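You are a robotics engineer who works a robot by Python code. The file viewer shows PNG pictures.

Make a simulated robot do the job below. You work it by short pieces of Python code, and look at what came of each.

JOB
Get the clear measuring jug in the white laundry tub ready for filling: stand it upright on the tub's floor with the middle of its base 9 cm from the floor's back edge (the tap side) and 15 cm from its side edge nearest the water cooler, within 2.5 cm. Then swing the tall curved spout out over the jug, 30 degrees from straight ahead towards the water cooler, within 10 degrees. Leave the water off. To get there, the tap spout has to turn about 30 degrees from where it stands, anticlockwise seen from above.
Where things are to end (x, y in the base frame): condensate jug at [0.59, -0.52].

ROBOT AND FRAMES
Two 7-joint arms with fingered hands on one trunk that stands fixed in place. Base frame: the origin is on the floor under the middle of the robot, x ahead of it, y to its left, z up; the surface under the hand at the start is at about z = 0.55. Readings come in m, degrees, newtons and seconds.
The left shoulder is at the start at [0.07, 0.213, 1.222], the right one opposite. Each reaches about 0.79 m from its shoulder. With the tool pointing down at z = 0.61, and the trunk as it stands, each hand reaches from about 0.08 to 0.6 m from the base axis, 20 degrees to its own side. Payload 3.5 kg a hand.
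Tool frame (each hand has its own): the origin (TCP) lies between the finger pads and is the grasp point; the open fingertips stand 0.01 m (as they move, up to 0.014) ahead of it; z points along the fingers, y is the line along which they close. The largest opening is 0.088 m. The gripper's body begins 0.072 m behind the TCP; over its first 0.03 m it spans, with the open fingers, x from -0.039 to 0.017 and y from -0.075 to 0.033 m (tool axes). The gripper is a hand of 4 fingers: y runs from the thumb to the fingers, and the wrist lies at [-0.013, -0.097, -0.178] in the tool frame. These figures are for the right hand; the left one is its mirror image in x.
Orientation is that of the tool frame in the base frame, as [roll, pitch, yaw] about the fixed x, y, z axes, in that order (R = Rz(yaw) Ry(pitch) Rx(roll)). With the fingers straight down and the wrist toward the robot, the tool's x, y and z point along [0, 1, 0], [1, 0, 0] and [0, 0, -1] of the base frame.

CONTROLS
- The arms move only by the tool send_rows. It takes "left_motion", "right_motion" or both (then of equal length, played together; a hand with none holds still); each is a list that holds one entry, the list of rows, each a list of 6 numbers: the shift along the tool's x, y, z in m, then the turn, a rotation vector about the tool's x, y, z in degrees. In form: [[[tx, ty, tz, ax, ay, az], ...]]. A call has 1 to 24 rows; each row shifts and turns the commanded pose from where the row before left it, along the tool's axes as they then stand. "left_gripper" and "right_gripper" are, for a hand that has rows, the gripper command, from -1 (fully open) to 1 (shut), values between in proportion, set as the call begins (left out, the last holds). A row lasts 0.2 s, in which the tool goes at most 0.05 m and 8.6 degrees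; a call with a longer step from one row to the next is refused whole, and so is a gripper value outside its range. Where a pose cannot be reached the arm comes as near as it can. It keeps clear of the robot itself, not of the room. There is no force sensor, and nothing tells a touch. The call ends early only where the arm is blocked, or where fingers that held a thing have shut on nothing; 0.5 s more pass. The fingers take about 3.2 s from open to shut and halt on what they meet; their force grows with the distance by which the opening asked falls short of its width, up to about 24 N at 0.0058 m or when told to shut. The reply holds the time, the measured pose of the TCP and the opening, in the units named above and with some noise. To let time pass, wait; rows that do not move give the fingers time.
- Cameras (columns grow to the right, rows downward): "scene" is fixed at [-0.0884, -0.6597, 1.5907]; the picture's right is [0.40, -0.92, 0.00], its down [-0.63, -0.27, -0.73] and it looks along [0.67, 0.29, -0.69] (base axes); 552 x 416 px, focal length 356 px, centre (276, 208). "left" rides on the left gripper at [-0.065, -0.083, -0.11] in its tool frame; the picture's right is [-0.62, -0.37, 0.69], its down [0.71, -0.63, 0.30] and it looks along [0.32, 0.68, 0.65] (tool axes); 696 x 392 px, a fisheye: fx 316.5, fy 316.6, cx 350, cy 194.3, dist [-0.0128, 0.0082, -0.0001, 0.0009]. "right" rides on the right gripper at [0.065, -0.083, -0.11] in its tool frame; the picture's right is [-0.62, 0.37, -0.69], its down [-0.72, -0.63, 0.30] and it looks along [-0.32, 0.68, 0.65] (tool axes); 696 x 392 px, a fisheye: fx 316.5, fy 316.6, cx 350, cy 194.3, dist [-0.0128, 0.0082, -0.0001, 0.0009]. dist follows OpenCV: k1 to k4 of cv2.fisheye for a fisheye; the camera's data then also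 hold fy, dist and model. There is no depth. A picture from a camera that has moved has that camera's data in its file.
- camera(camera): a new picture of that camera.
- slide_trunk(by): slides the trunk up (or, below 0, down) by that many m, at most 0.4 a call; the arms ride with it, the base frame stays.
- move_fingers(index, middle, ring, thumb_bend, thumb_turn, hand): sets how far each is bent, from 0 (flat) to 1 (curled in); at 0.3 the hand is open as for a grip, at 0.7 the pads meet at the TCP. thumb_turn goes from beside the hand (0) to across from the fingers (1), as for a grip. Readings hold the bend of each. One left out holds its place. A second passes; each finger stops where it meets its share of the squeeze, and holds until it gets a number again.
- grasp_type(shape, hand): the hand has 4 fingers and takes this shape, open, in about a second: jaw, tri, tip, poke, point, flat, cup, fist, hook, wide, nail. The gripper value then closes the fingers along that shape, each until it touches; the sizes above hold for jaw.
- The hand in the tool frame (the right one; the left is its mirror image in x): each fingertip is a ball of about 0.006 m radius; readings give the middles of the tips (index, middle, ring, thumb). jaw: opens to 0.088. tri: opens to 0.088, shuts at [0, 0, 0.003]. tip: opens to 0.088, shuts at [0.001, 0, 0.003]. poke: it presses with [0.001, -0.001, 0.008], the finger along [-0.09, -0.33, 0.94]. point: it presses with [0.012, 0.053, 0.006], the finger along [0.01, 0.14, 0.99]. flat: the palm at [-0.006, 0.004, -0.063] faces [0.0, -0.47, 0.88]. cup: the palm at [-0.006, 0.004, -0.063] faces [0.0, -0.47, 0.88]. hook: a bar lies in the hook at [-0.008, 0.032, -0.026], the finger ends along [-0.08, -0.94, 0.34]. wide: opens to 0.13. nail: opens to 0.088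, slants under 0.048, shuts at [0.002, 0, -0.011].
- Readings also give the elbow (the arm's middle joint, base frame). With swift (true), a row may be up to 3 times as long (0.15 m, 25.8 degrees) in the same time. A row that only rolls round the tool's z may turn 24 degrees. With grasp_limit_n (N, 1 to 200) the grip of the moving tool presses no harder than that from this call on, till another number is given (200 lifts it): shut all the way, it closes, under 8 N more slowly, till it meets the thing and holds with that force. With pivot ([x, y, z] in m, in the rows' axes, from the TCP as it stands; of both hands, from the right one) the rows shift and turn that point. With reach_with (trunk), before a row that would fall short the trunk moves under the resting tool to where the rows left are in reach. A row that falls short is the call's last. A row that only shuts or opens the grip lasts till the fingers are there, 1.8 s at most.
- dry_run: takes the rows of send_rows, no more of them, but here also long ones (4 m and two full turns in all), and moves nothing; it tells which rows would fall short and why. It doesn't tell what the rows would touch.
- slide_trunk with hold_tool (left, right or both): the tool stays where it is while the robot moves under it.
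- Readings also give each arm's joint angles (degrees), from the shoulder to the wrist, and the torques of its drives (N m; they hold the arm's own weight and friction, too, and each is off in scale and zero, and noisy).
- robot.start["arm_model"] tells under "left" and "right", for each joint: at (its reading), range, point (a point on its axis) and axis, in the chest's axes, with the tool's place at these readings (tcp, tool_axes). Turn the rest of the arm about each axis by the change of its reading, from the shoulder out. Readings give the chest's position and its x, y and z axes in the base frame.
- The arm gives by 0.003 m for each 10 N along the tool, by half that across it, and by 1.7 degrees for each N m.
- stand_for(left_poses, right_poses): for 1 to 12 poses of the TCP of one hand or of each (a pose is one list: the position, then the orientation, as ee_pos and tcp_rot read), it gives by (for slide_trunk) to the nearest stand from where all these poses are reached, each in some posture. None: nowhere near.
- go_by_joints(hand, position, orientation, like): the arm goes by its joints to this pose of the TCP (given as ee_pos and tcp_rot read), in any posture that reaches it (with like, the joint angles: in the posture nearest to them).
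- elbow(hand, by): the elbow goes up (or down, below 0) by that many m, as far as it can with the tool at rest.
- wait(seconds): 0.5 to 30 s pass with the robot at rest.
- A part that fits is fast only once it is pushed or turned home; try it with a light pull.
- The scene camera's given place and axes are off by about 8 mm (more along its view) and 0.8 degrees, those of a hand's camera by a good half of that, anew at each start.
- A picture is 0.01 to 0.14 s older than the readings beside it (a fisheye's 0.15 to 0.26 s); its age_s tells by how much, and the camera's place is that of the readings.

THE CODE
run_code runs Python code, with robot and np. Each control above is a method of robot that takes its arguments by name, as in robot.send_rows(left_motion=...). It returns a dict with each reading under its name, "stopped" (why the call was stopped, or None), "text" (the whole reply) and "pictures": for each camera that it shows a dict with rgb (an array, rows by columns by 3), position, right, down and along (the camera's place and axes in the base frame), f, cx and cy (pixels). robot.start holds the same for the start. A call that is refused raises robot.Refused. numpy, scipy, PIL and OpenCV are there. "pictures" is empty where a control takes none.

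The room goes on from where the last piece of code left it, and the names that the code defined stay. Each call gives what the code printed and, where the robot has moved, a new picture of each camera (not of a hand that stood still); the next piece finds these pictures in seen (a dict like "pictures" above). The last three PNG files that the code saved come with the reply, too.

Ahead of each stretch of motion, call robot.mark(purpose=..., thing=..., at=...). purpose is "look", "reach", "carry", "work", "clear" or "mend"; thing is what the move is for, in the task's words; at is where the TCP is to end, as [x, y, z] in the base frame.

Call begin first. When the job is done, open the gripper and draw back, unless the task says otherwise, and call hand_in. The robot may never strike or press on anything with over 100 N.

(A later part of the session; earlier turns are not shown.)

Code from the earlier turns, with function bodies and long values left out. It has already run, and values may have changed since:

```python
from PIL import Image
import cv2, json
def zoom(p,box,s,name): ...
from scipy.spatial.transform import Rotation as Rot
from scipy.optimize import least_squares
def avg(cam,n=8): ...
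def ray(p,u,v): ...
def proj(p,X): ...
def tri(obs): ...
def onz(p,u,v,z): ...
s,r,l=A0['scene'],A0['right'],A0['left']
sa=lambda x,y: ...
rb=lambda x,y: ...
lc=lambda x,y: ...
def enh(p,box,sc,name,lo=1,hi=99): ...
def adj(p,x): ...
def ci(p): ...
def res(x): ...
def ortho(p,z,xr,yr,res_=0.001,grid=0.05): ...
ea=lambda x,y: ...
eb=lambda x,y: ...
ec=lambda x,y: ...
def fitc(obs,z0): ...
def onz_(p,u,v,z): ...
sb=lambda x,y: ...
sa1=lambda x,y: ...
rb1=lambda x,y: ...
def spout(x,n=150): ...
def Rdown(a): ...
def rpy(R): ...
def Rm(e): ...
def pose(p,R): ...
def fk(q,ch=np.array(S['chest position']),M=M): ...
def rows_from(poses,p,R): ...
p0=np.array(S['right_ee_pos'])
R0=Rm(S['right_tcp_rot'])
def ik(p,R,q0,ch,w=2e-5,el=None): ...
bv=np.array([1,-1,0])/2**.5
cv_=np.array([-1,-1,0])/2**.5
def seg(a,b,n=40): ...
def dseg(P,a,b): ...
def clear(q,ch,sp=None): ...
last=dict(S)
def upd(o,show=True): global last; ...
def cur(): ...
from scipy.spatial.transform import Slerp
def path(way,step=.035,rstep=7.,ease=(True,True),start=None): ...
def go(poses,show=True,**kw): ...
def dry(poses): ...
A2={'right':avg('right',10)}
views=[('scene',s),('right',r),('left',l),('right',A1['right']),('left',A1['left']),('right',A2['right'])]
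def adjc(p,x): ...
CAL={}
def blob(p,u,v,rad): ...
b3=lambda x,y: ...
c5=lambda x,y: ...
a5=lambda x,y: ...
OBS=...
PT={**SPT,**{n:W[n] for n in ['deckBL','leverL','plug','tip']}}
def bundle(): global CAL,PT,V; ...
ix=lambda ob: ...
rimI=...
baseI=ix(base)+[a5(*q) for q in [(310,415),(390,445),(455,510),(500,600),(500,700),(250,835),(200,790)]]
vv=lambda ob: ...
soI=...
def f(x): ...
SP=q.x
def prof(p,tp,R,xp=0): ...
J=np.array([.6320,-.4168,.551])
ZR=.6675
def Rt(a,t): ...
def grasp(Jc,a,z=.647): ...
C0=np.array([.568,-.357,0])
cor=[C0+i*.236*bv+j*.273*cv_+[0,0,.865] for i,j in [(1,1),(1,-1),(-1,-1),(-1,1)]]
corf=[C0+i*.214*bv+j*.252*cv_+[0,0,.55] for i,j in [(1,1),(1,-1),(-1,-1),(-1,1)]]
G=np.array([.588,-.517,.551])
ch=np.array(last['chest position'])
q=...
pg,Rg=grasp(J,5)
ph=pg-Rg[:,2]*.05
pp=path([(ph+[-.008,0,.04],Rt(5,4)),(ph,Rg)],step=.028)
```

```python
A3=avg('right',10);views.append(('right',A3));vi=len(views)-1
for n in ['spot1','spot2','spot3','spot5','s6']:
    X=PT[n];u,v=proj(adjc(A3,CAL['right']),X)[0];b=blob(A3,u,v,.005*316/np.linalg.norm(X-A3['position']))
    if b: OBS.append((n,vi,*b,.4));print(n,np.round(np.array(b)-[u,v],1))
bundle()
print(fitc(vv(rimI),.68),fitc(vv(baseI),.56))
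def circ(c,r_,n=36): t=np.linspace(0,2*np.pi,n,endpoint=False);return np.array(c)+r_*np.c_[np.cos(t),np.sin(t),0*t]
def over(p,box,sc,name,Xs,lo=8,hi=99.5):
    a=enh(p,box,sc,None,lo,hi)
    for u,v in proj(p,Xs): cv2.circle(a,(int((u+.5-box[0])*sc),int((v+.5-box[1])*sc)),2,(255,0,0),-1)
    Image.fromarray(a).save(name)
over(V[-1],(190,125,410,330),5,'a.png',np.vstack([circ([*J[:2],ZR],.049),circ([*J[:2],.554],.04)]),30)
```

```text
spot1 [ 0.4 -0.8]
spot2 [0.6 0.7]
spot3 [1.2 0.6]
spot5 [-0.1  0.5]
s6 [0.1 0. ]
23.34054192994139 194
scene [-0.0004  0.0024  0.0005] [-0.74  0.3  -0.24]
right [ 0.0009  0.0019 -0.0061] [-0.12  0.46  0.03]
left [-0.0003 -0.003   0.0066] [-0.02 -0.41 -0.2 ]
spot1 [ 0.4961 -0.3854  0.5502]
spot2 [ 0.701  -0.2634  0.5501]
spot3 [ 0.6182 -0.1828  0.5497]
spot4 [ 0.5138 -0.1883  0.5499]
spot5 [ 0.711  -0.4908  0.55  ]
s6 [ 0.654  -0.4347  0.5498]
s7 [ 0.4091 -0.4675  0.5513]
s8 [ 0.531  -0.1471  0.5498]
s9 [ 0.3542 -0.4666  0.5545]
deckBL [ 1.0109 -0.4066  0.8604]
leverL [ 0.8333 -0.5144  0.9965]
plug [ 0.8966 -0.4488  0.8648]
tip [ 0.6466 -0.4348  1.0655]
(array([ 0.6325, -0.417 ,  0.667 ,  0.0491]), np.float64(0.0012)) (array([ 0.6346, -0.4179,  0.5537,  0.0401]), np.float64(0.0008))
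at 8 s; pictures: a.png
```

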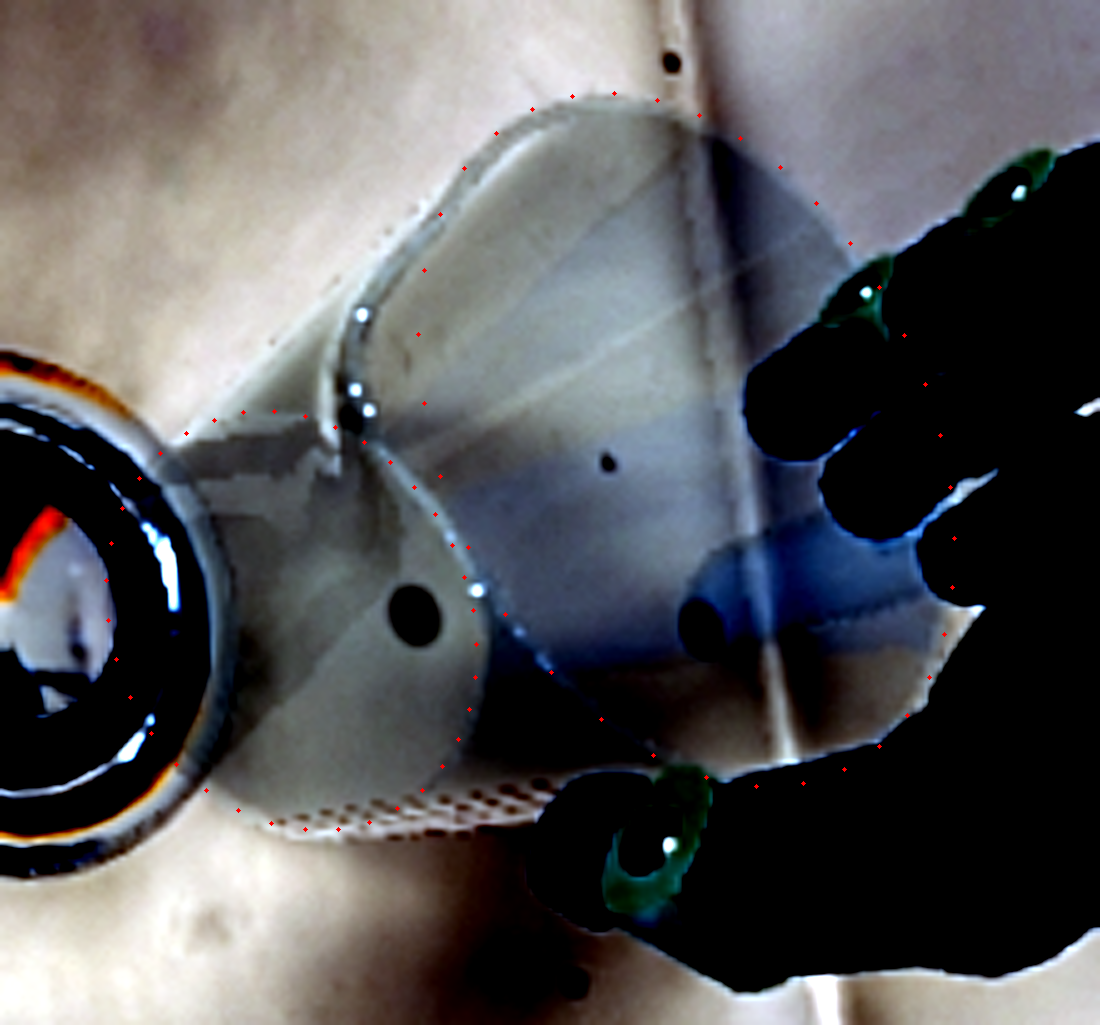

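```python
J=np.array([.633,-.4174,.550]);ZR=.667
pg,Rg=grasp(J,5,.648)
robot.mark(purpose='reach',thing='clear measuring jug',at=[float(v) for v in pg])
o=go(path([(pg,Rg)],step=.02))
print(pg)
if o['stopped'] is None and np.linalg.norm(cur()[0]-pg)<.004:
    o=upd(robot.send_rows(right_motion=[[[0]*6]],right_gripper=1.0))
```

```text
{'stopped': None, 'time': 10.4, 'right_ee_pos': [0.587, -0.4157, 0.6478], 'right_tcp_rot': [175.1, -0.2, 95.3], 'right_opening': 0.0419, 'right_bend': [0.51, 0.51, 0.51, 0.51, 1.0], 'right_fingertips': [[0.0045, 0.0266, 0.0032], [-0.0099, 0.0264, 0.0044], [-0.0231, 0.0281, -0.0003], [0.0001, -0.0275, 0.0031]], 'right_joint angles': [100.2, 16.2, -33.2, 71.3, -41.4, 15.8, -10.6], 'right_joint torques': [14.35, -0.84, -3.16, -3.31, -0.3, 0.6, -0.09], 'right_elbow': [0.3481, -0.3076, 1.0375], 'chest position': [0.004, -0.0024, 1.0133]}
[ 0.5869385  -0.41641076  0.648     ]
{'stopped': None, 'time': 12.3, 'right_ee_pos': [0.5866, -0.416, 0.648], 'right_tcp_rot': [175.1, -0.2, 95.3], 'right_opening': 0.0003, 'right_bend': [0.7, 0.71, 0.7, 0.69, 1.0], 'right_fingertips': [[0.0052, 0.0051, 0.0031], [-0.0089, 0.0034, 0.0036], [-0.0238, 0.0053, -0.0001], [0.0004, -0.0076, 0.0018]], 'right_joint angles': [100.3, 16.2, -33.3, 71.5, -41.5, 15.8, -10.7], 'right_joint torques': [13.75, -0.71, -2.71, -3.76, -0.19, 0.6, -0.04], 'right_elbow': [0.3494, -0.3132, 1.0386], 'chest position': [0.004, -0.0006, 1.0119]}
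at 12 s; pictures: scene, right
```

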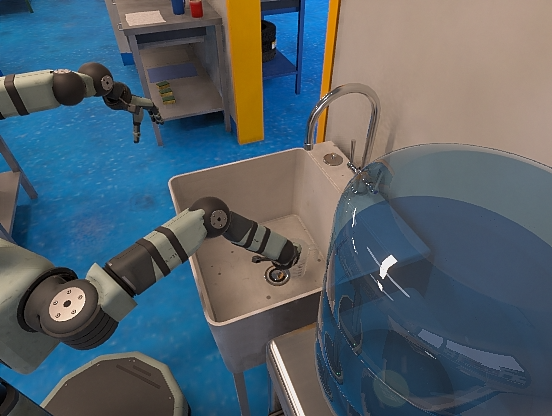

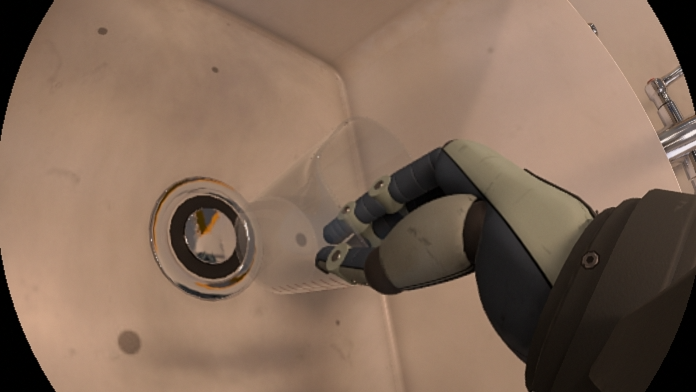

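```python
A4=adjc(avg('right',10),CAL['right']);T4=cur()
over(A4,(190,100,430,320),5,'a.png',np.vstack([circ([*J[:2],ZR],.049),circ([*J[:2],.554],.04)]),30)
```

```text
at 12 s; pictures: a.png
```

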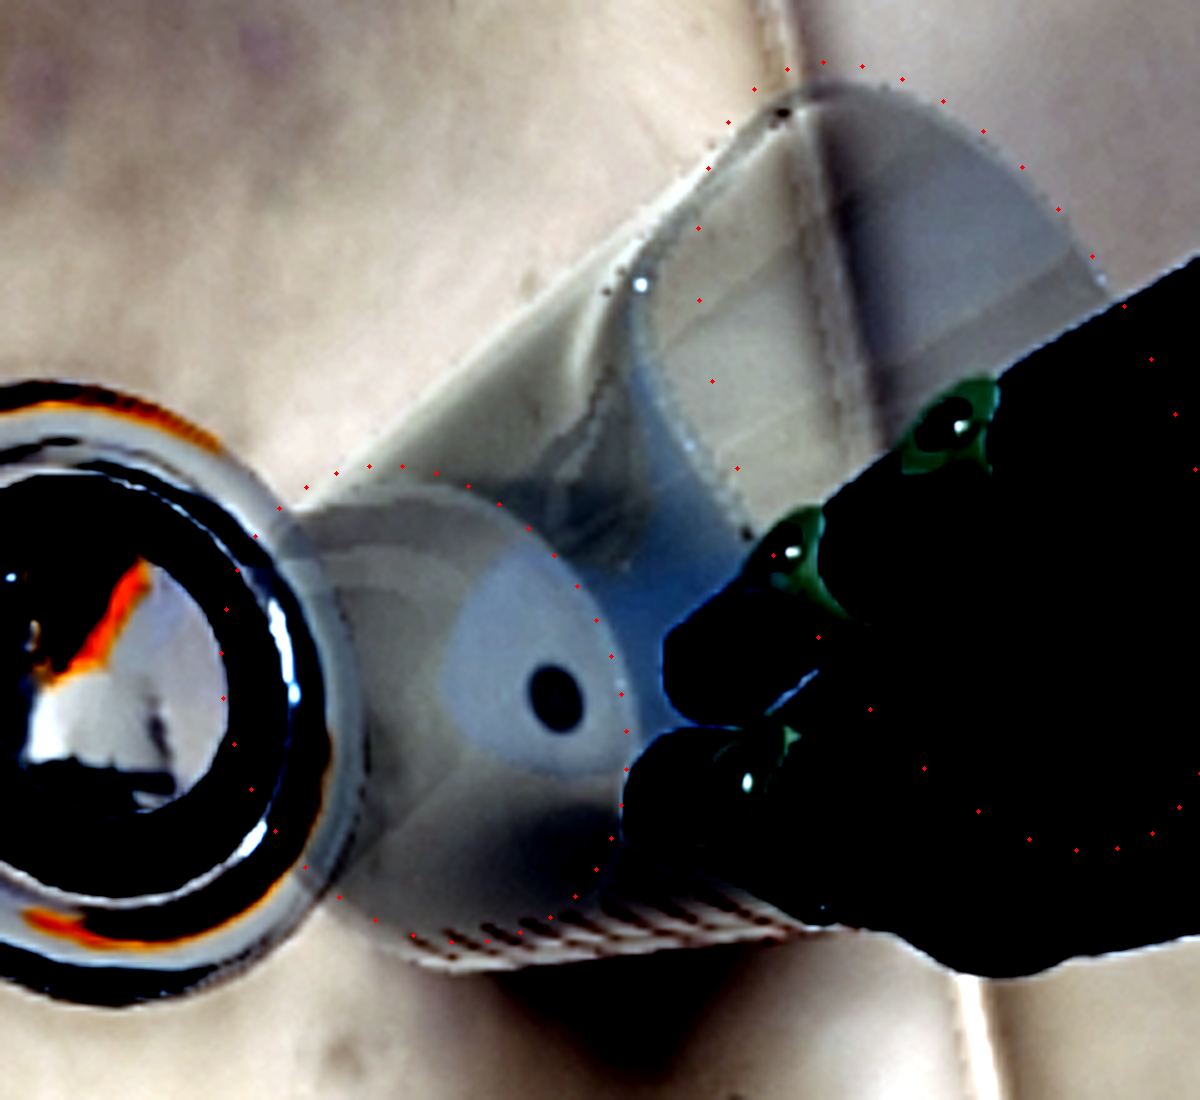

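```python
a6=lambda x,y:(A4,190+x/5-.5,100+y/5-.5)
def fitxy(obs,z,r_):
    Q=np.array([onz_(*o,z)[:2] for o in obs]);q=least_squares(lambda c:np.linalg.norm(Q-c,axis=1)-r_,Q.mean(0)+[0,-.02]);return q.x.round(4),q.fun.round(4)
cb_,e=fitxy([a6(*q) for q in [(400,483),(490,500),(560,555),(610,640),(636,730),(330,895),(400,957)]],.554,.04);print(cb_,e)
cr_,e=fitxy([a6(*q) for q in [(780,97),(850,78),(930,108),(1020,178),(1100,275)]],ZR,.049);print(cr_,e)
J=np.array([*((cb_+cr_)/2),.55]);p,R=cur()
assert np.linalg.norm(J[:2]-[.632,-.42])<.006
Jt=R.T@(J-p);Ut=R.T@[0,0,1.]
G=np.array([.587,-.519,.55])
Rz=lambda a:Rot.from_euler('z',a,degrees=True).as_matrix()
def hold(Jc,a,h): R2=Rz(a)@R;return np.array(Jc)+[0,0,h]-R2@Jt,R2
Rheld=R
pp=path([hold(J,0,.022),hold(J+(G-J)*.2,-5,.036),hold(J+(G-J)*.8,-20,.036),hold(G,-25,.02)],step=.02,rstep=5);dry(pp)
robot.mark(purpose='carry',thing='clear measuring jug',at=[float(v) for v in hold(G,-25,0)[0]])
o=go(pp)
A5=adjc(avg('right',8),CAL['right'])
def jugpts(p,R):
    X=np.vstack([circ([*J[:2],ZR],.049),circ([*J[:2],.554],.04)]);return (X-T4[0])@T4[1]@R.T+p
over(A5,(190,100,430,320),5,'a.png',jugpts(*cur()),30)
```

```text
[ 0.6329 -0.421 ] [-0.      0.0013  0.0013 -0.0001 -0.0003  0.0001  0.0023]
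[ 0.6313 -0.4194] [-0.0002  0.0004 -0.0001 -0.0002  0.0001]
every row is in reach
right fingertips at the last pose, as now bent (base frame): [[0.553, -0.491, 0.667], [0.546, -0.503, 0.666], [0.544, -0.517, 0.67], [0.54, -0.489, 0.666]]
{'stopped': None, 'time': 14.3, 'right_ee_pos': [0.5466, -0.4948, 0.6688], 'right_tcp_rot': [175.1, 0.0, 70.1], 'right_opening': 0.0, 'right_bend': [0.7, 0.71, 0.71, 0.69, 1.0], 'right_fingertips': [[0.0058, 0.0061, 0.0029], [-0.0058, 0.0025, 0.0032], [-0.0228, 0.0032, 0.0], [0.0028, -0.0063, 0.0025]], 'right_joint angles': [107.2, 17.7, -35.2, 82.7, -27.2, 19.3, 5.2], 'right_joint torques': [13.4, -1.96, -3.02, -4.0, 0.19, 0.87, -0.02], 'right_elbow': [0.3408, -0.3176, 1.0701], 'chest position': [0.0041, -0.0009, 1.0114]}
at 14 s; pictures: scene, right, a.png
```

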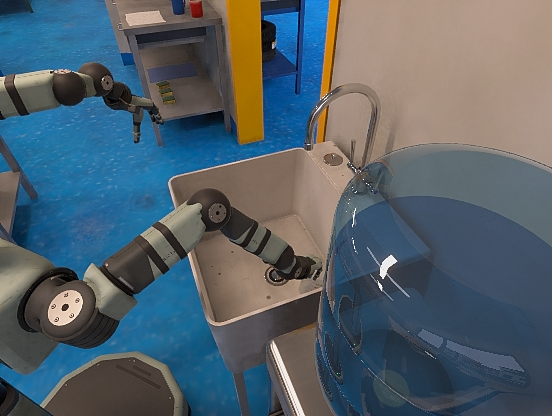

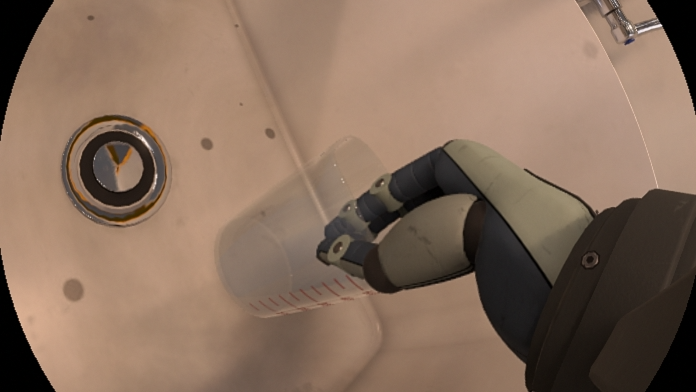

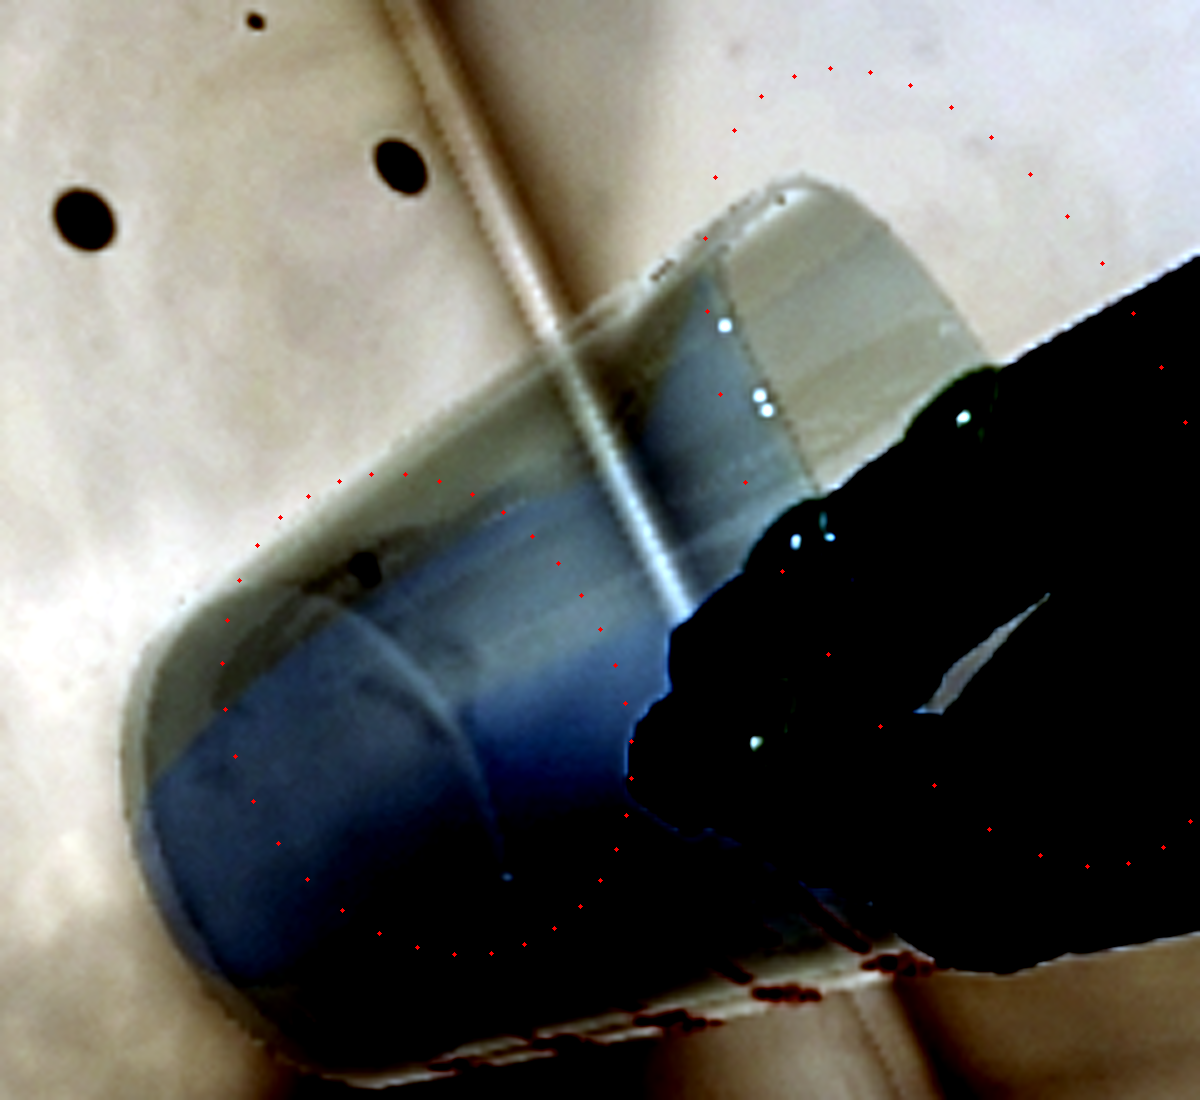

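```python
def jugfit(cam,rimp,inb,outb,side,x0,prior=None):
    t=np.linspace(0,2*np.pi,720);U=np.c_[np.cos(t),np.sin(t),0*t]
    def f(x):
        Rj=Rot.from_rotvec([x[3],x[4],0]).as_matrix();o=[]
        for P_,z,r_ in [(rimp,.117,.049),(inb,.004,.040),(outb,.003,.0415)]:
            c=x[:3]+Rj[:,2]*z
            for u,v in P_:
                o_,d=ray(cam,u,v);X=o_+d*((c-o_)@Rj[:,2])/(d@Rj[:,2]);o.append((np.linalg.norm(X-c)-r_)/.001)
        for u,v in side:
            o_,d=ray(cam,u,v);X=(o_+np.outer(np.linspace(.05,.45,800),d)-x[:3])@Rj
            o.append(np.min(np.hypot(X[:,0],X[:,1])-(.0415+X[:,2]*.0075/.117))/.001)
        if prior: o+=list(prior(x,Rj))
        return o
    z=least_squares(f,x0,x_scale=.01);return z.x,np.round(z.fun,1)
px=lambda L:[(190+x/5-.5,100+y/5-.5) for x,y in L]
p,R=cur()
loc=T4[0]+T4[1]@[0,0,.003]-J
for sg in [.002,.01]:
  xj,e=jugfit(A5,px([(775,180),(805,175),(850,195),(900,245),(950,310),(985,360)]),px([(320,600),(400,660),(460,735),(495,820),(508,878)]),px([(160,630),(123,720),(130,830),(170,940),(240,1025),(320,1075)]),px([(400,438),(600,298),(600,1052),(800,1010)]),[.57,-.51,.56,0,.2],lambda x,Rj:(x[:3]+Rj@loc-p-R@[0,0,.003])/sg)
  Rj=Rot.from_rotvec([xj[3],xj[4],0]).as_matrix();ax=Rj[:,2]
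  E=circ([0,0,0],.041,360)@Rj.T+xj[:3];low=E[E[:,2].argmin()]
  print(xj.round(4),e,'tilt',np.degrees(np.arccos(ax[2])),'dir',np.degrees(np.arctan2(ax[1],ax[0])),'low',low.round(4),'pinch in jug',(Rj.T@(p+R@[0,0,.003]-xj[:3])).round(4))
```

```text
[ 0.5624 -0.5086  0.561   0.1433  0.1985] [ -1.9  -0.4   1.4   0.6  -0.9  -0.9   1.   -0.2   0.1  -0.7  -0.5  -0.2
  -0.8  -1.5  -1.   -1.   -0.7  -0.4  -1.6   1.3   2.4  -5.  -11.8  -1.6] tilt 14.026007440108025 dir -35.816479350820444 low [ 0.5946 -0.532   0.5511] pinch in jug [-0.0357  0.0282  0.0967]
[ 0.5627 -0.5088  0.5609  0.1666  0.1986] [-0.   0.4  1.3  0.3 -0.9 -0.6  0.6 -0.3  0.5  0.   0.3  0.  -0.  -0.5
 -0.1 -0.4 -0.4  0.7  0.3  1.1  1.9 -1.  -2.6 -0.3] tilt 14.8530578195154 dir -39.99211320814507 low [ 0.5931 -0.5343  0.5504] pinch in jug [-0.0359  0.0307  0.096 ]
at 14 s; pictures: none, as the robot has not moved
```

```python
p,R=cur();pf=np.array([.551,-.490,.648])
robot.mark(purpose='carry',thing='clear measuring jug',at=[float(v) for v in pf])
o=go(path([(p+(pf-p)*.4,R)],step=.004))
A6=adjc(avg('right',8),CAL['right'])
def jp(x):
    Rj=Rot.from_rotvec([x[3],x[4],0]).as_matrix();return np.vstack([circ([0,0,.117],.049),circ([0,0,.004],.04)])@Rj.T+x[:3]
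over(A6,(190,100,430,320),5,'a.png',jp(xj),30)
```

```text
{'stopped': None, 'time': 15.3, 'right_ee_pos': [0.5469, -0.4915, 0.6631], 'right_tcp_rot': [175.0, 0.2, 70.2], 'right_opening': 0.0, 'right_bend': [0.7, 0.71, 0.71, 0.68, 1.0], 'right_fingertips': [[0.0058, 0.0061, 0.0029], [-0.0078, 0.0018, 0.0031], [-0.0225, 0.0029, -0.0009], [0.0024, -0.006, 0.0003]], 'right_joint angles': [106.1, 17.7, -34.4, 82.1, -26.6, 19.9, 5.5], 'right_joint torques': [12.46, -1.16, -3.3, -3.56, 0.05, 0.66, -0.1], 'right_elbow': [0.3428, -0.3203, 1.0652], 'chest position': [0.0036, -0.0004, 1.0114]}
at 15 s; pictures: scene, right, a.png
```

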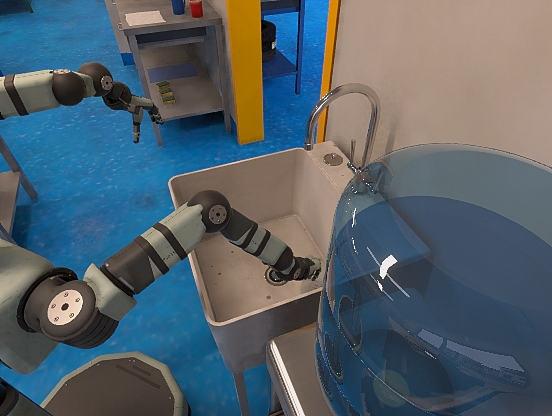

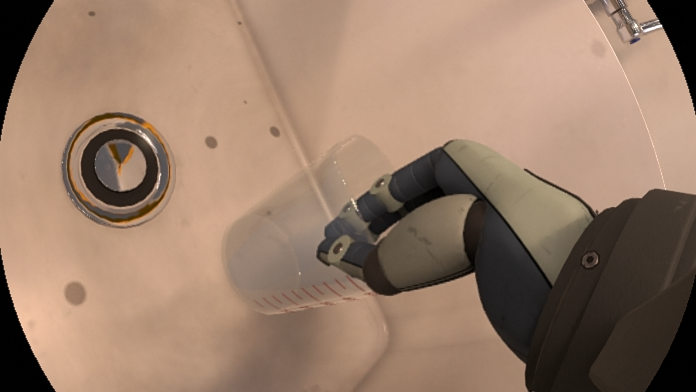

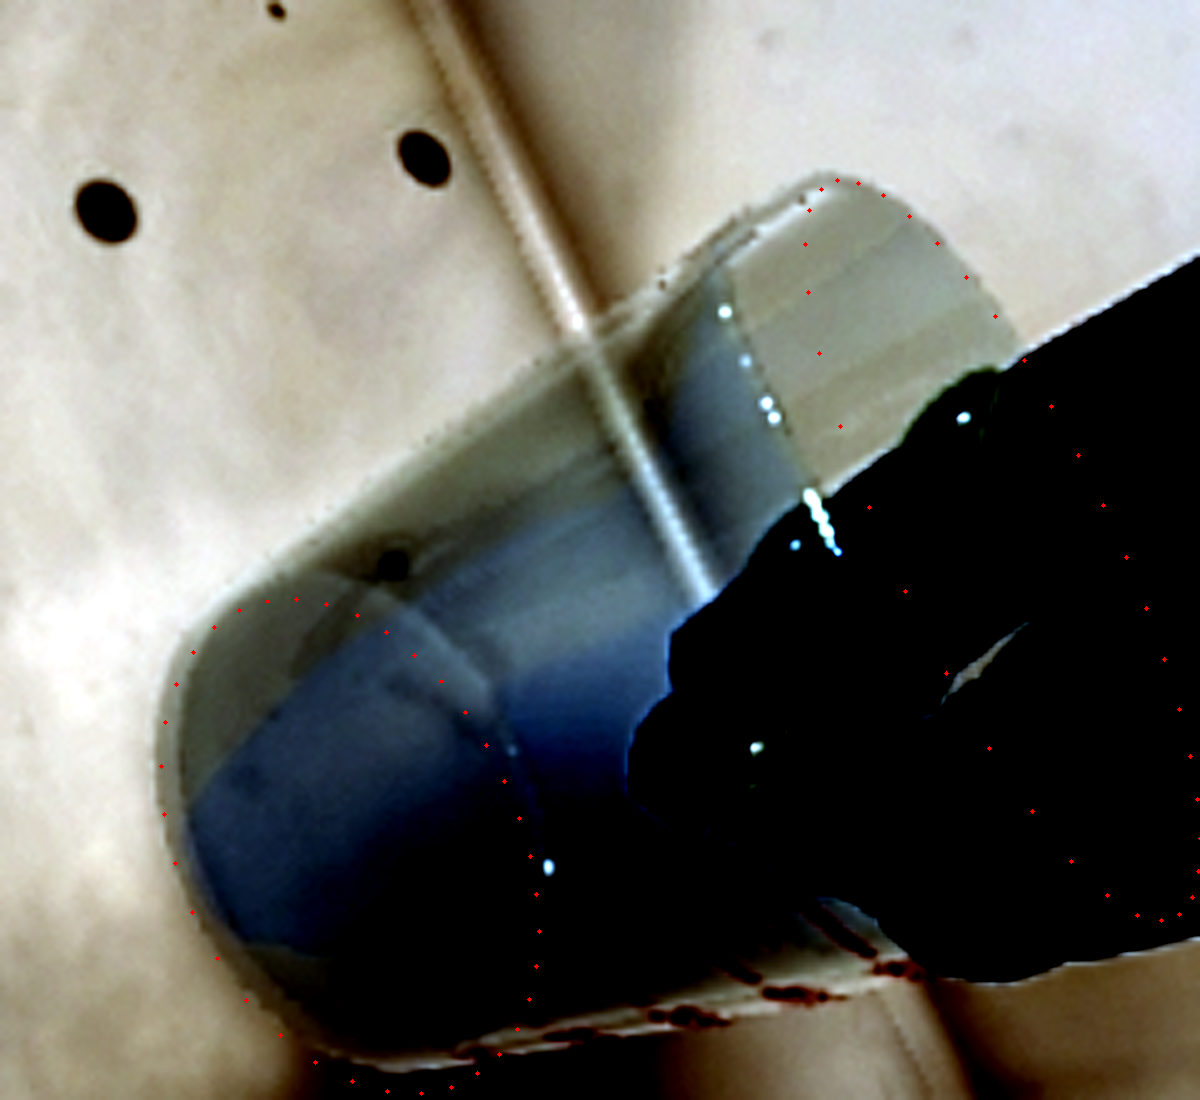

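```python
p,R=cur()
xj2,e=jugfit(A6,px([(800,180),(835,171),(880,190),(930,232),(980,288),(1020,340)]),px([(330,570),(410,607),(480,685),(515,750),(549,867)]),px([(190,625),(155,720),(162,830),(200,930),(270,1015),(350,1062)]),px([(400,457),(650,290),(600,1047),(800,1012)]),xj,lambda x,Rj:(x[:3]+Rj@np.array([-.036,.030,.096])-p-R@[0,0,.003])/.01)
Rj=Rot.from_rotvec([xj2[3],xj2[4],0]).as_matrix();ax=Rj[:,2]
E=circ([0,0,0],.041,360)@Rj.T+xj2[:3];low=E[E[:,2].argmin()]
print(xj2.round(4),e,'tilt',np.degrees(np.arccos(ax[2])),'dir',np.degrees(np.arctan2(ax[1],ax[0])),'low',low.round(4),'pinch in jug',(Rj.T@(p+R@[0,0,.003]-xj2[:3])).round(4))
Image.fromarray(ortho(A6,.55,(.4,.8),(-.75,-.3),.0005)).save('b.png')
sc=avg('scene');enh(sc,(270,230,360,310),11,'c.png',5,99.5)
```

```text
[ 0.5694 -0.5106  0.5572  0.1256  0.131 ] [ 0.4  0.8  0.6 -0.3 -0.7  0.   1.   0.7 -0.4 -0.7  0.8 -0.2 -0.2 -0.3
 -0.1 -0.1 -0.   0.4 -0.5  0.7  0.9 -0.1 -0.2 -0. ] tilt 10.398248466969717 dir -43.80920666247793 low [ 0.5984 -0.5386  0.5498] pinch in jug [-0.0353  0.0316  0.0959]
at 15 s; pictures: b.png, c.png
```

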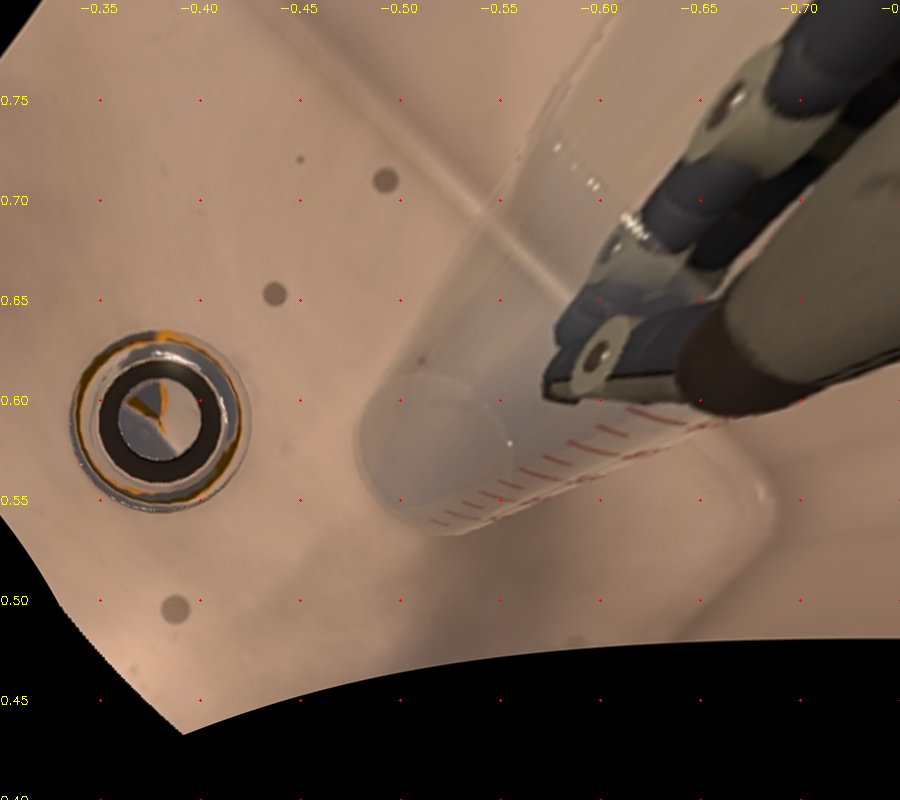

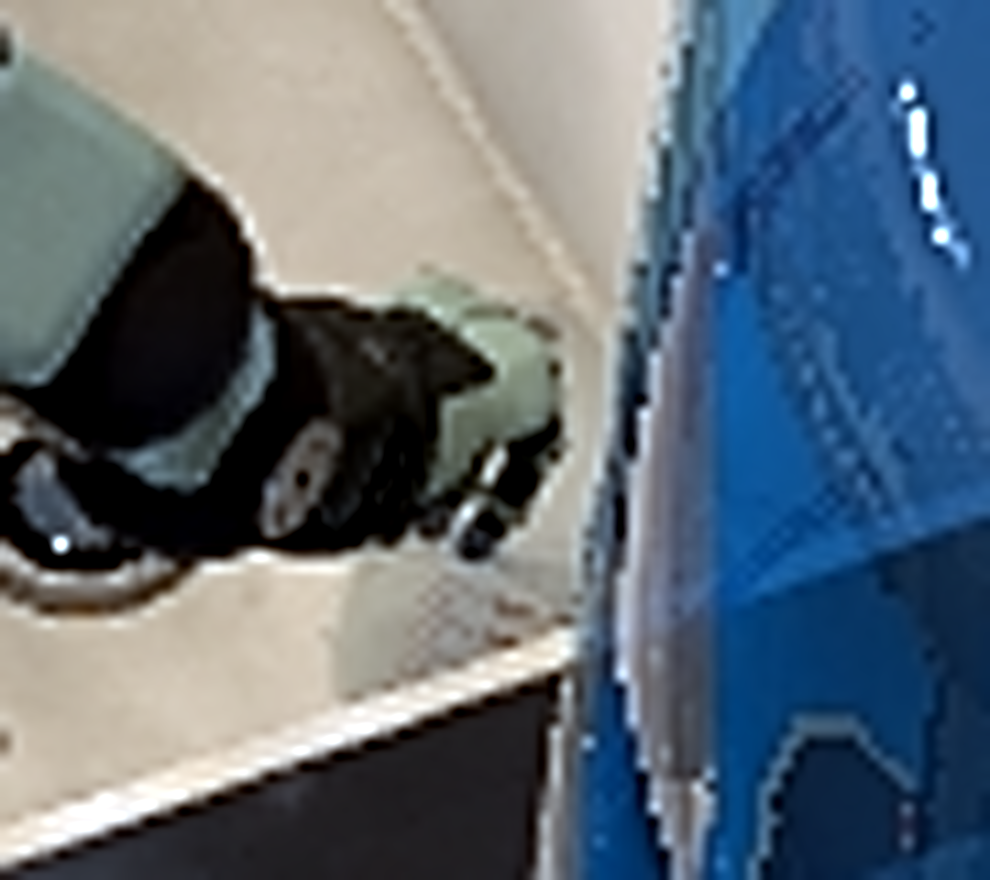

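```python
p,R=cur();pf=np.array([.5505,-.4905,.648])
robot.mark(purpose='carry',thing='clear measuring jug',at=[float(v) for v in pf])
o=go(path([(pf,R)],step=.004))
A7=adjc(avg('right',8),CAL['right'])
over(A7,(190,100,430,320),5,'a.png',jp(np.array([.586,-.5216,.55,0,0])),30)
```

```text
{'stopped': None, 'time': 16.5, 'right_ee_pos': [0.5505, -0.4917, 0.647], 'right_tcp_rot': [174.8, 0.2, 70.2], 'right_opening': 0.0, 'right_bend': [0.7, 0.71, 0.72, 0.68, 1.0], 'right_fingertips': [[0.0052, 0.0051, 0.003], [-0.0078, 0.0018, 0.0031], [-0.0225, 0.0029, -0.0009], [0.0025, -0.0054, 0.0018]], 'right_joint angles': [103.3, 18.2, -32.8, 79.4, -25.3, 20.2, 6.4], 'right_joint torques': [12.21, -0.94, -2.48, -3.6, 0.18, 0.37, 0.02], 'right_elbow': [0.3465, -0.3207, 1.0505], 'chest position': [0.0035, -0.0004, 1.0114]}
at 17 s; pictures: scene, right, a.png
```

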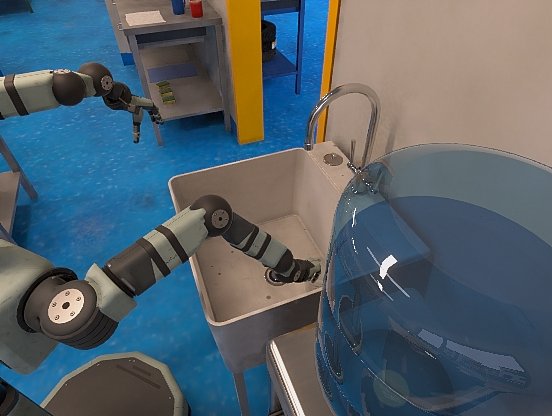

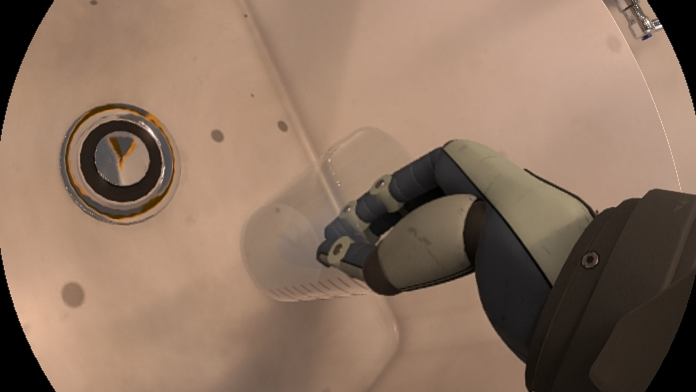

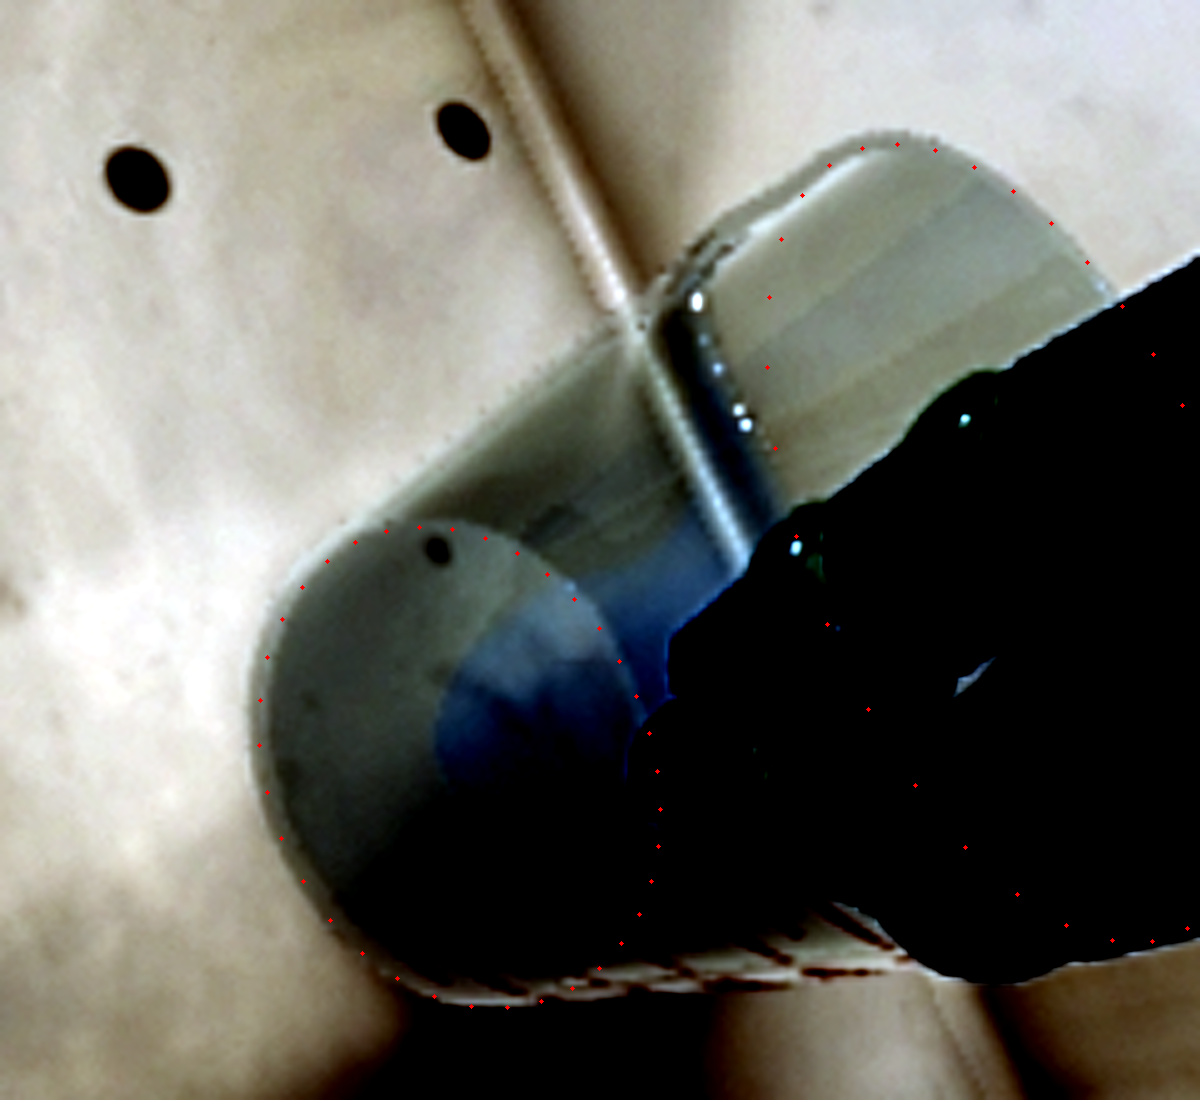

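```python
p,R=cur();pu=p-R[:,2]*.09
robot.mark(purpose='clear',thing='clear measuring jug',at=[float(v) for v in pu])
o=upd(robot.send_rows(right_motion=[[[0]*6]],right_gripper=0.15))
if o['right_opening']>.035:
    o=go(path([(pu,R)],step=.03))
A8=adjc(avg('right',8),CAL['right'])
over(A8,(190,100,430,320),5,'a.png',jp(np.array([.586,-.521,.55,0,0])),30)
```

```text
{'stopped': None, 'time': 18.5, 'right_ee_pos': [0.5512, -0.4918, 0.6463], 'right_tcp_rot': [174.9, 0.2, 70.2], 'right_opening': 0.0527, 'right_bend': [0.45, 0.45, 0.45, 0.47, 0.99], 'right_fingertips': [[0.0056, 0.0326, 0.0031], [-0.0085, 0.0335, 0.0025], [-0.023, 0.034, -0.0006], [0.0002, -0.0349, 0.0028]], 'right_joint angles': [103.2, 18.2, -32.7, 79.2, -25.3, 20.1, 6.5], 'right_joint torques': [13.18, -1.31, -2.97, -3.65, 0.07, 0.52, -0.03], 'right_elbow': [0.3465, -0.3207, 1.0505], 'chest position': [0.0038, -0.0006, 1.0114]}
{'stopped': None, 'time': 20.0, 'right_ee_pos': [0.5423, -0.4863, 0.7381], 'right_tcp_rot': [174.9, 0.2, 70.2], 'right_opening': 0.0531, 'right_bend': [0.45, 0.45, 0.45, 0.47, 0.99], 'right_fingertips': [[0.0056, 0.0326, 0.0031], [-0.0085, 0.0335, 0.0025], [-0.023, 0.034, -0.0006], [0.0002, -0.0349, 0.0028]], 'right_joint angles': [118.8, 14.3, -39.8, 91.3, -29.6, 15.5, 2.5], 'right_joint torques': [12.19, -3.49, -2.99, -4.25, 0.0, 0.5, 0.0], 'right_elbow': [0.3229, -0.3028, 1.1279], 'chest position': [0.0038, -0.0006, 1.0114]}
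at 20 s; pictures: scene, right, a.png
```

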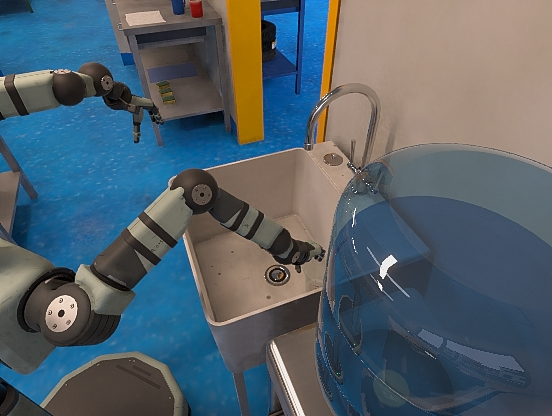

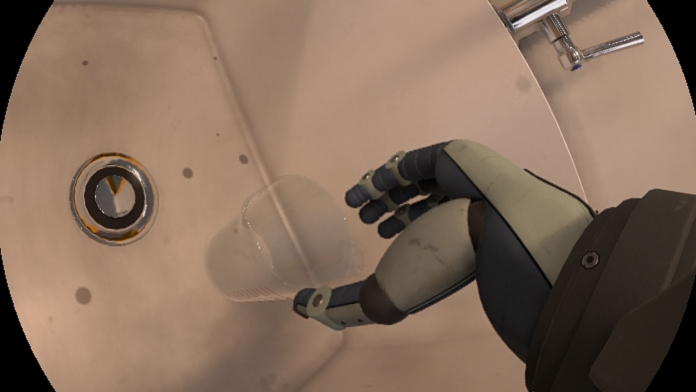

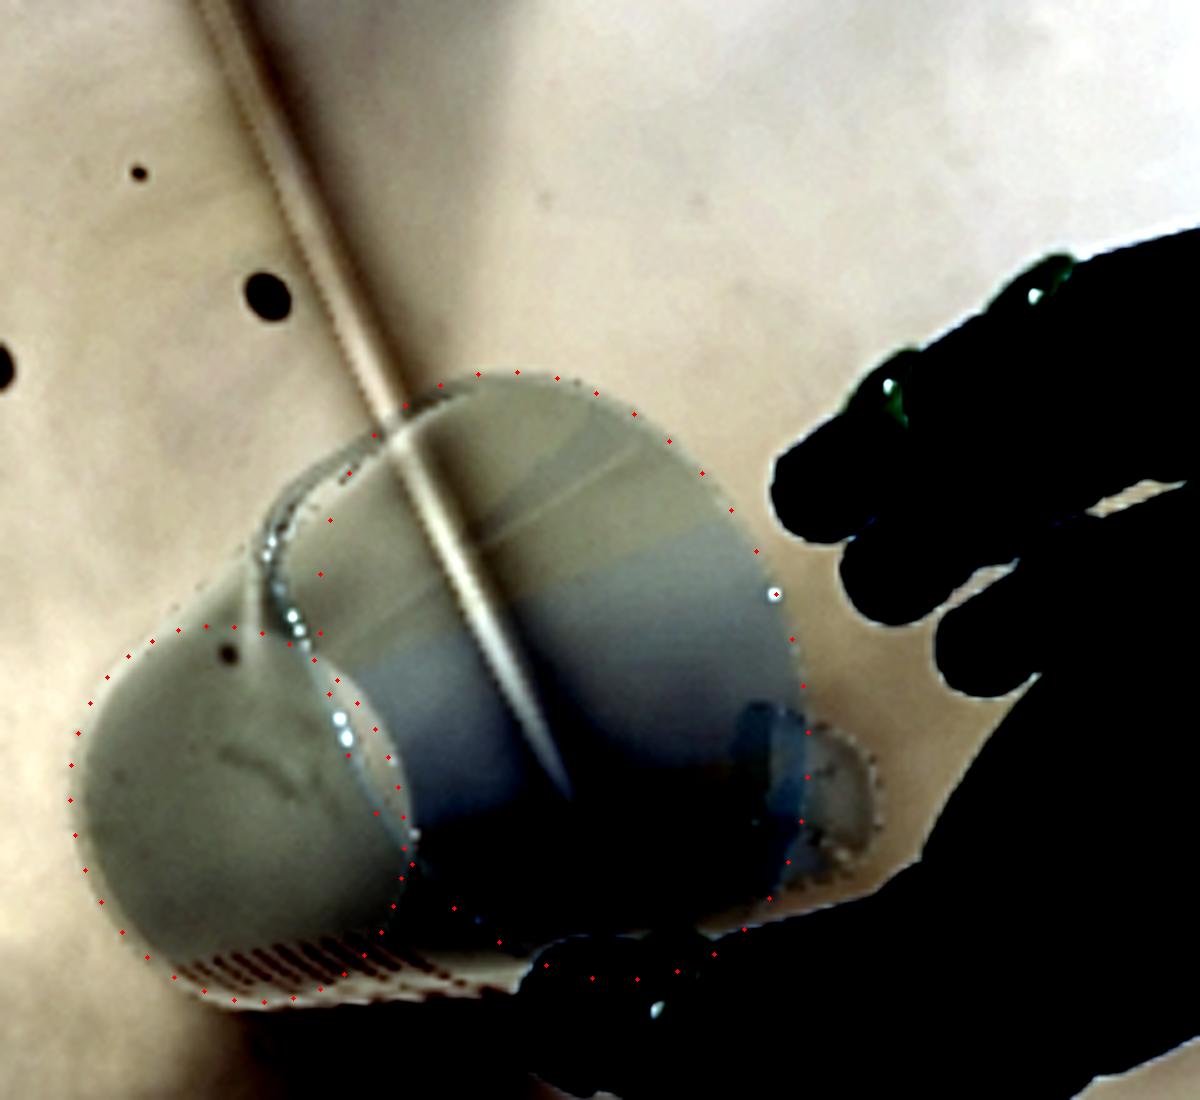

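```python
Image.fromarray(ortho(A8,.55,(.4,.8),(-.75,-.3),.0005)).save('b.png')
def f(x):
    C=spout(x,600);return [np.min(np.linalg.norm(proj(p,C)-[u,v],axis=1)) for p,u,v in vv(soI+[c5(520,632),c5(750,540),c5(1000,432)])]+list((C[-1,:2]-PT['tip'][:2])/.001)
z=least_squares(f,SP,diff_step=1e-3,loss='soft_l1');SP=z.x;print(SP,np.degrees(SP[2]),spout(SP)[-1])
print('tube dia',np.linalg.norm(ray(*vv([b3(530,140)])[0])[1]-ray(*vv([b3(568,213)])[0])[1])*np.linalg.norm(V[3]['position']-[.648,-.436,1.12]))
def Rh(a):
    a=np.radians(a);z=np.array([np.cos(a),np.sin(a),0]);x=np.array([0,0,1.]);return np.c_[x,np.cross(z,x),z]
def spose(d,back=0,a0=-30):
    a=SP[2]+np.radians(d);R=Rh(a0+d);return np.array([SP[0]+2*SP[3]*np.cos(a),SP[1]+2*SP[3]*np.sin(a),1.11])+R[:,2]*(.002-back),R
p,R=cur();pe,Re=spose(0,.06)
sl=Slerp([0,1],Rot.from_matrix([R,Re]));print(np.degrees(Rot.from_matrix(R.T@Re).magnitude()))
pp=path([([.545,-.465,.90],sl(.3).as_matrix()),([.56,-.425,1.04],sl(.7).as_matrix()),(pe,Re)],step=.04,rstep=7.8)
print(len(pp));dry(pp+[spose(0),spose(15),spose(30),spose(30,.08)])
ch=np.array(last['chest position']);q=np.array(last['right_joint angles'])
for p_,R_ in pp+[spose(0),spose(15),spose(30),spose(30,.08)]:
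    q,e=ik(p_,R_,q,ch);Ps=fk(q,ch)[2];print(p_.round(3),q.round(0),round(e,4),Ps[3].round(2),Ps[4].round(2),clear(q,ch))
```

```text
[ 0.78324372 -0.56921893  2.36143061  0.09587949  1.11302515] 135.30000728896727 [ 0.64694153 -0.4343367   1.06      ]
tube dia 0.020536355257204375
123.09557930568074
17
every row is in reach
right fingertips at the last pose, as now bent (base frame): [[0.522, -0.555, 1.113], [0.522, -0.555, 1.099], [0.519, -0.556, 1.084], [0.521, -0.487, 1.108]]
[ 0.542 -0.484  0.757] [122.  14. -40.  94. -29.  17.   4.] 0.0 [ 0.32 -0.3   1.14] [ 0.39 -0.44  0.99] {'tub': ('wr', 0.066), 'cool': ('fore', 0.153), 'spout': ('fing', 0.177)}
[ 0.543 -0.48   0.795] [128.  13. -41.  99. -29.  20.   7.] 0.0 [ 0.31 -0.3   1.17] [ 0.38 -0.44  1.01] {'tub': ('wr', 0.078), 'cool': ('fore', 0.151), 'spout': ('fing', 0.172)}
[ 0.543 -0.476  0.83 ] [134.  12. -41. 104. -27.  24.  12.] 0.0 [ 0.29 -0.29  1.19] [ 0.37 -0.43  1.03] {'tub': ('hand', 0.091), 'cool': ('fore', 0.154), 'spout': ('hand', 0.167)}
[ 0.544 -0.471  0.863] [138.  10. -41. 109. -25.  27.  17.] 0.0 [ 0.28 -0.28  1.21] [ 0.36 -0.42  1.05] {'tub': ('fing', 0.104), 'cool': ('fore', 0.161), 'spout': ('hand', 0.151)}
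[ 0.545 -0.466  0.893] [143.   8. -40. 112. -21.  31.  24.] 0.0 [ 0.26 -0.27  1.23] [ 0.35 -0.4   1.07] {'tub': ('hand', 0.118), 'cool': ('wr', 0.169), 'spout': ('fing', 0.132)}
[ 0.546 -0.461  0.919] [146.   6. -38. 116. -16.  34.  33.] 0.0 [ 0.25 -0.26  1.24] [ 0.35 -0.38  1.08] {'tub': ('hand', 0.132), 'cool': ('wr', 0.177), 'spout': ('fing', 0.118)}
[ 0.547 -0.455  0.944] [149.   3. -35. 118.  -9.  37.  43.] 0.0 [ 0.24 -0.25  1.25] [ 0.34 -0.36  1.09] {'tub': ('hand', 0.148), 'cool': ('wr', 0.189), 'spout': ('fing', 0.107)}
[ 0.549 -0.448  0.968] [150.   0. -32. 120.   0.  39.  57.] 0.0 [ 0.24 -0.23  1.26] [ 0.35 -0.34  1.1 ] {'tub': ('wr', 0.154), 'cool': ('wr', 0.203), 'spout': ('fing', 0.099)}
[ 0.552 -0.441  0.989] [151.  -3. -28. 121.  11.  39.  71.] 0.0 [ 0.24 -0.21  1.26] [ 0.35 -0.31  1.1 ] {'tub': ('wr', 0.155), 'cool': ('wr', 0.219), 'spout': ('fing', 0.094)}
[ 0.554 -0.434  1.01 ] [151.  -7. -24. 121.  21.  37.  87.] 0.0 [ 0.24 -0.19  1.26] [ 0.36 -0.28  1.1 ] {'tub': ('wr', 0.158), 'cool': ('wr', 0.238), 'spout': ('fing', 0.092)}
[ 0.558 -0.428  1.029] [150. -11. -21. 120.  30.  33. 100.] 0.0 [ 0.24 -0.17  1.25] [ 0.37 -0.26  1.1 ] {'tub': ('wr', 0.161), 'cool': ('wr', 0.257), 'spout': ('fing', 0.092)}
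[ 0.562 -0.423  1.046] [149. -14. -19. 118.  38.  28. 112.] 0.0 [ 0.24 -0.15  1.25] [ 0.38 -0.23  1.09] {'tub': ('wr', 0.165), 'cool': ('up', 0.263), 'spout': ('fing', 0.092)}
[ 0.567 -0.419  1.063] [148. -16. -17. 115.  44.  22. 120.] 0.0 [ 0.25 -0.14  1.24] [ 0.39 -0.22  1.09] {'tub': ('wr', 0.171), 'cool': ('up', 0.263), 'spout': ('fing', 0.09)}
[ 0.574 -0.414  1.078] [146. -17. -15. 110.  49.  15. 127.] 0.0 [ 0.25 -0.13  1.23] [ 0.41 -0.2   1.09] {'tub': ('wr', 0.176), 'cool': ('up', 0.263), 'spout': ('fing', 0.086)}
[ 0.583 -0.41   1.092] [144. -18. -14. 104.  53.   8. 132.] 0.0 [ 0.26 -0.13  1.23] [ 0.43 -0.18  1.09] {'tub': ('fore', 0.177), 'cool': ('up', 0.263), 'spout': ('fing', 0.08)}
[ 0.593 -0.407  1.105] [141. -19. -13.  96.  57.   1. 135.] 0.0 [ 0.27 -0.12  1.21] [ 0.45 -0.17  1.1 ] {'tub': ('fore', 0.179), 'cool': ('up', 0.263), 'spout': ('fing', 0.072)}
[ 0.597 -0.405  1.11 ] [140. -19. -13.  93.  59.  -2. 136.] 0.0 [ 0.27 -0.12  1.21] [ 0.46 -0.17  1.1 ] {'tub': ('fore', 0.18), 'cool': ('up', 0.263), 'spout': ('fing', 0.069)}
[ 0.649 -0.435  1.11 ] [130. -14. -20.  75.  56.  -5. 129.] 0.0 [ 0.31 -0.15  1.18] [ 0.51 -0.2   1.09] {'tub': ('fore', 0.191), 'cool': ('up', 0.263), 'spout': ('fing', 0.022)}
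[ 0.619 -0.475  1.11 ] [143.  -7. -22.  96.  38.  21. 129.] 0.0 [ 0.27 -0.19  1.23] [ 0.44 -0.27  1.12] {'tub': ('up', 0.203), 'cool': ('up', 0.262), 'spout': ('hand', 0.042)}
[ 0.6   -0.521  1.11 ] [148.   3. -38. 101.   3.  38. 109.] 0.0 [ 0.25 -0.24  1.25] [ 0.38 -0.38  1.14] {'tub': ('up', 0.203), 'cool': ('wr', 0.208), 'spout': ('hand', 0.085)}
[ 0.52  -0.521  1.11 ] [158.   1. -46. 118. -10.  45.  98.] 0.0 [ 0.2  -0.24  1.28] [ 0.31 -0.39  1.15] {'tub': ('wr', 0.192), 'cool': ('hand', 0.164), 'spout': ('hand', 0.16)}
at 20 s; pictures: scene, b.png
```

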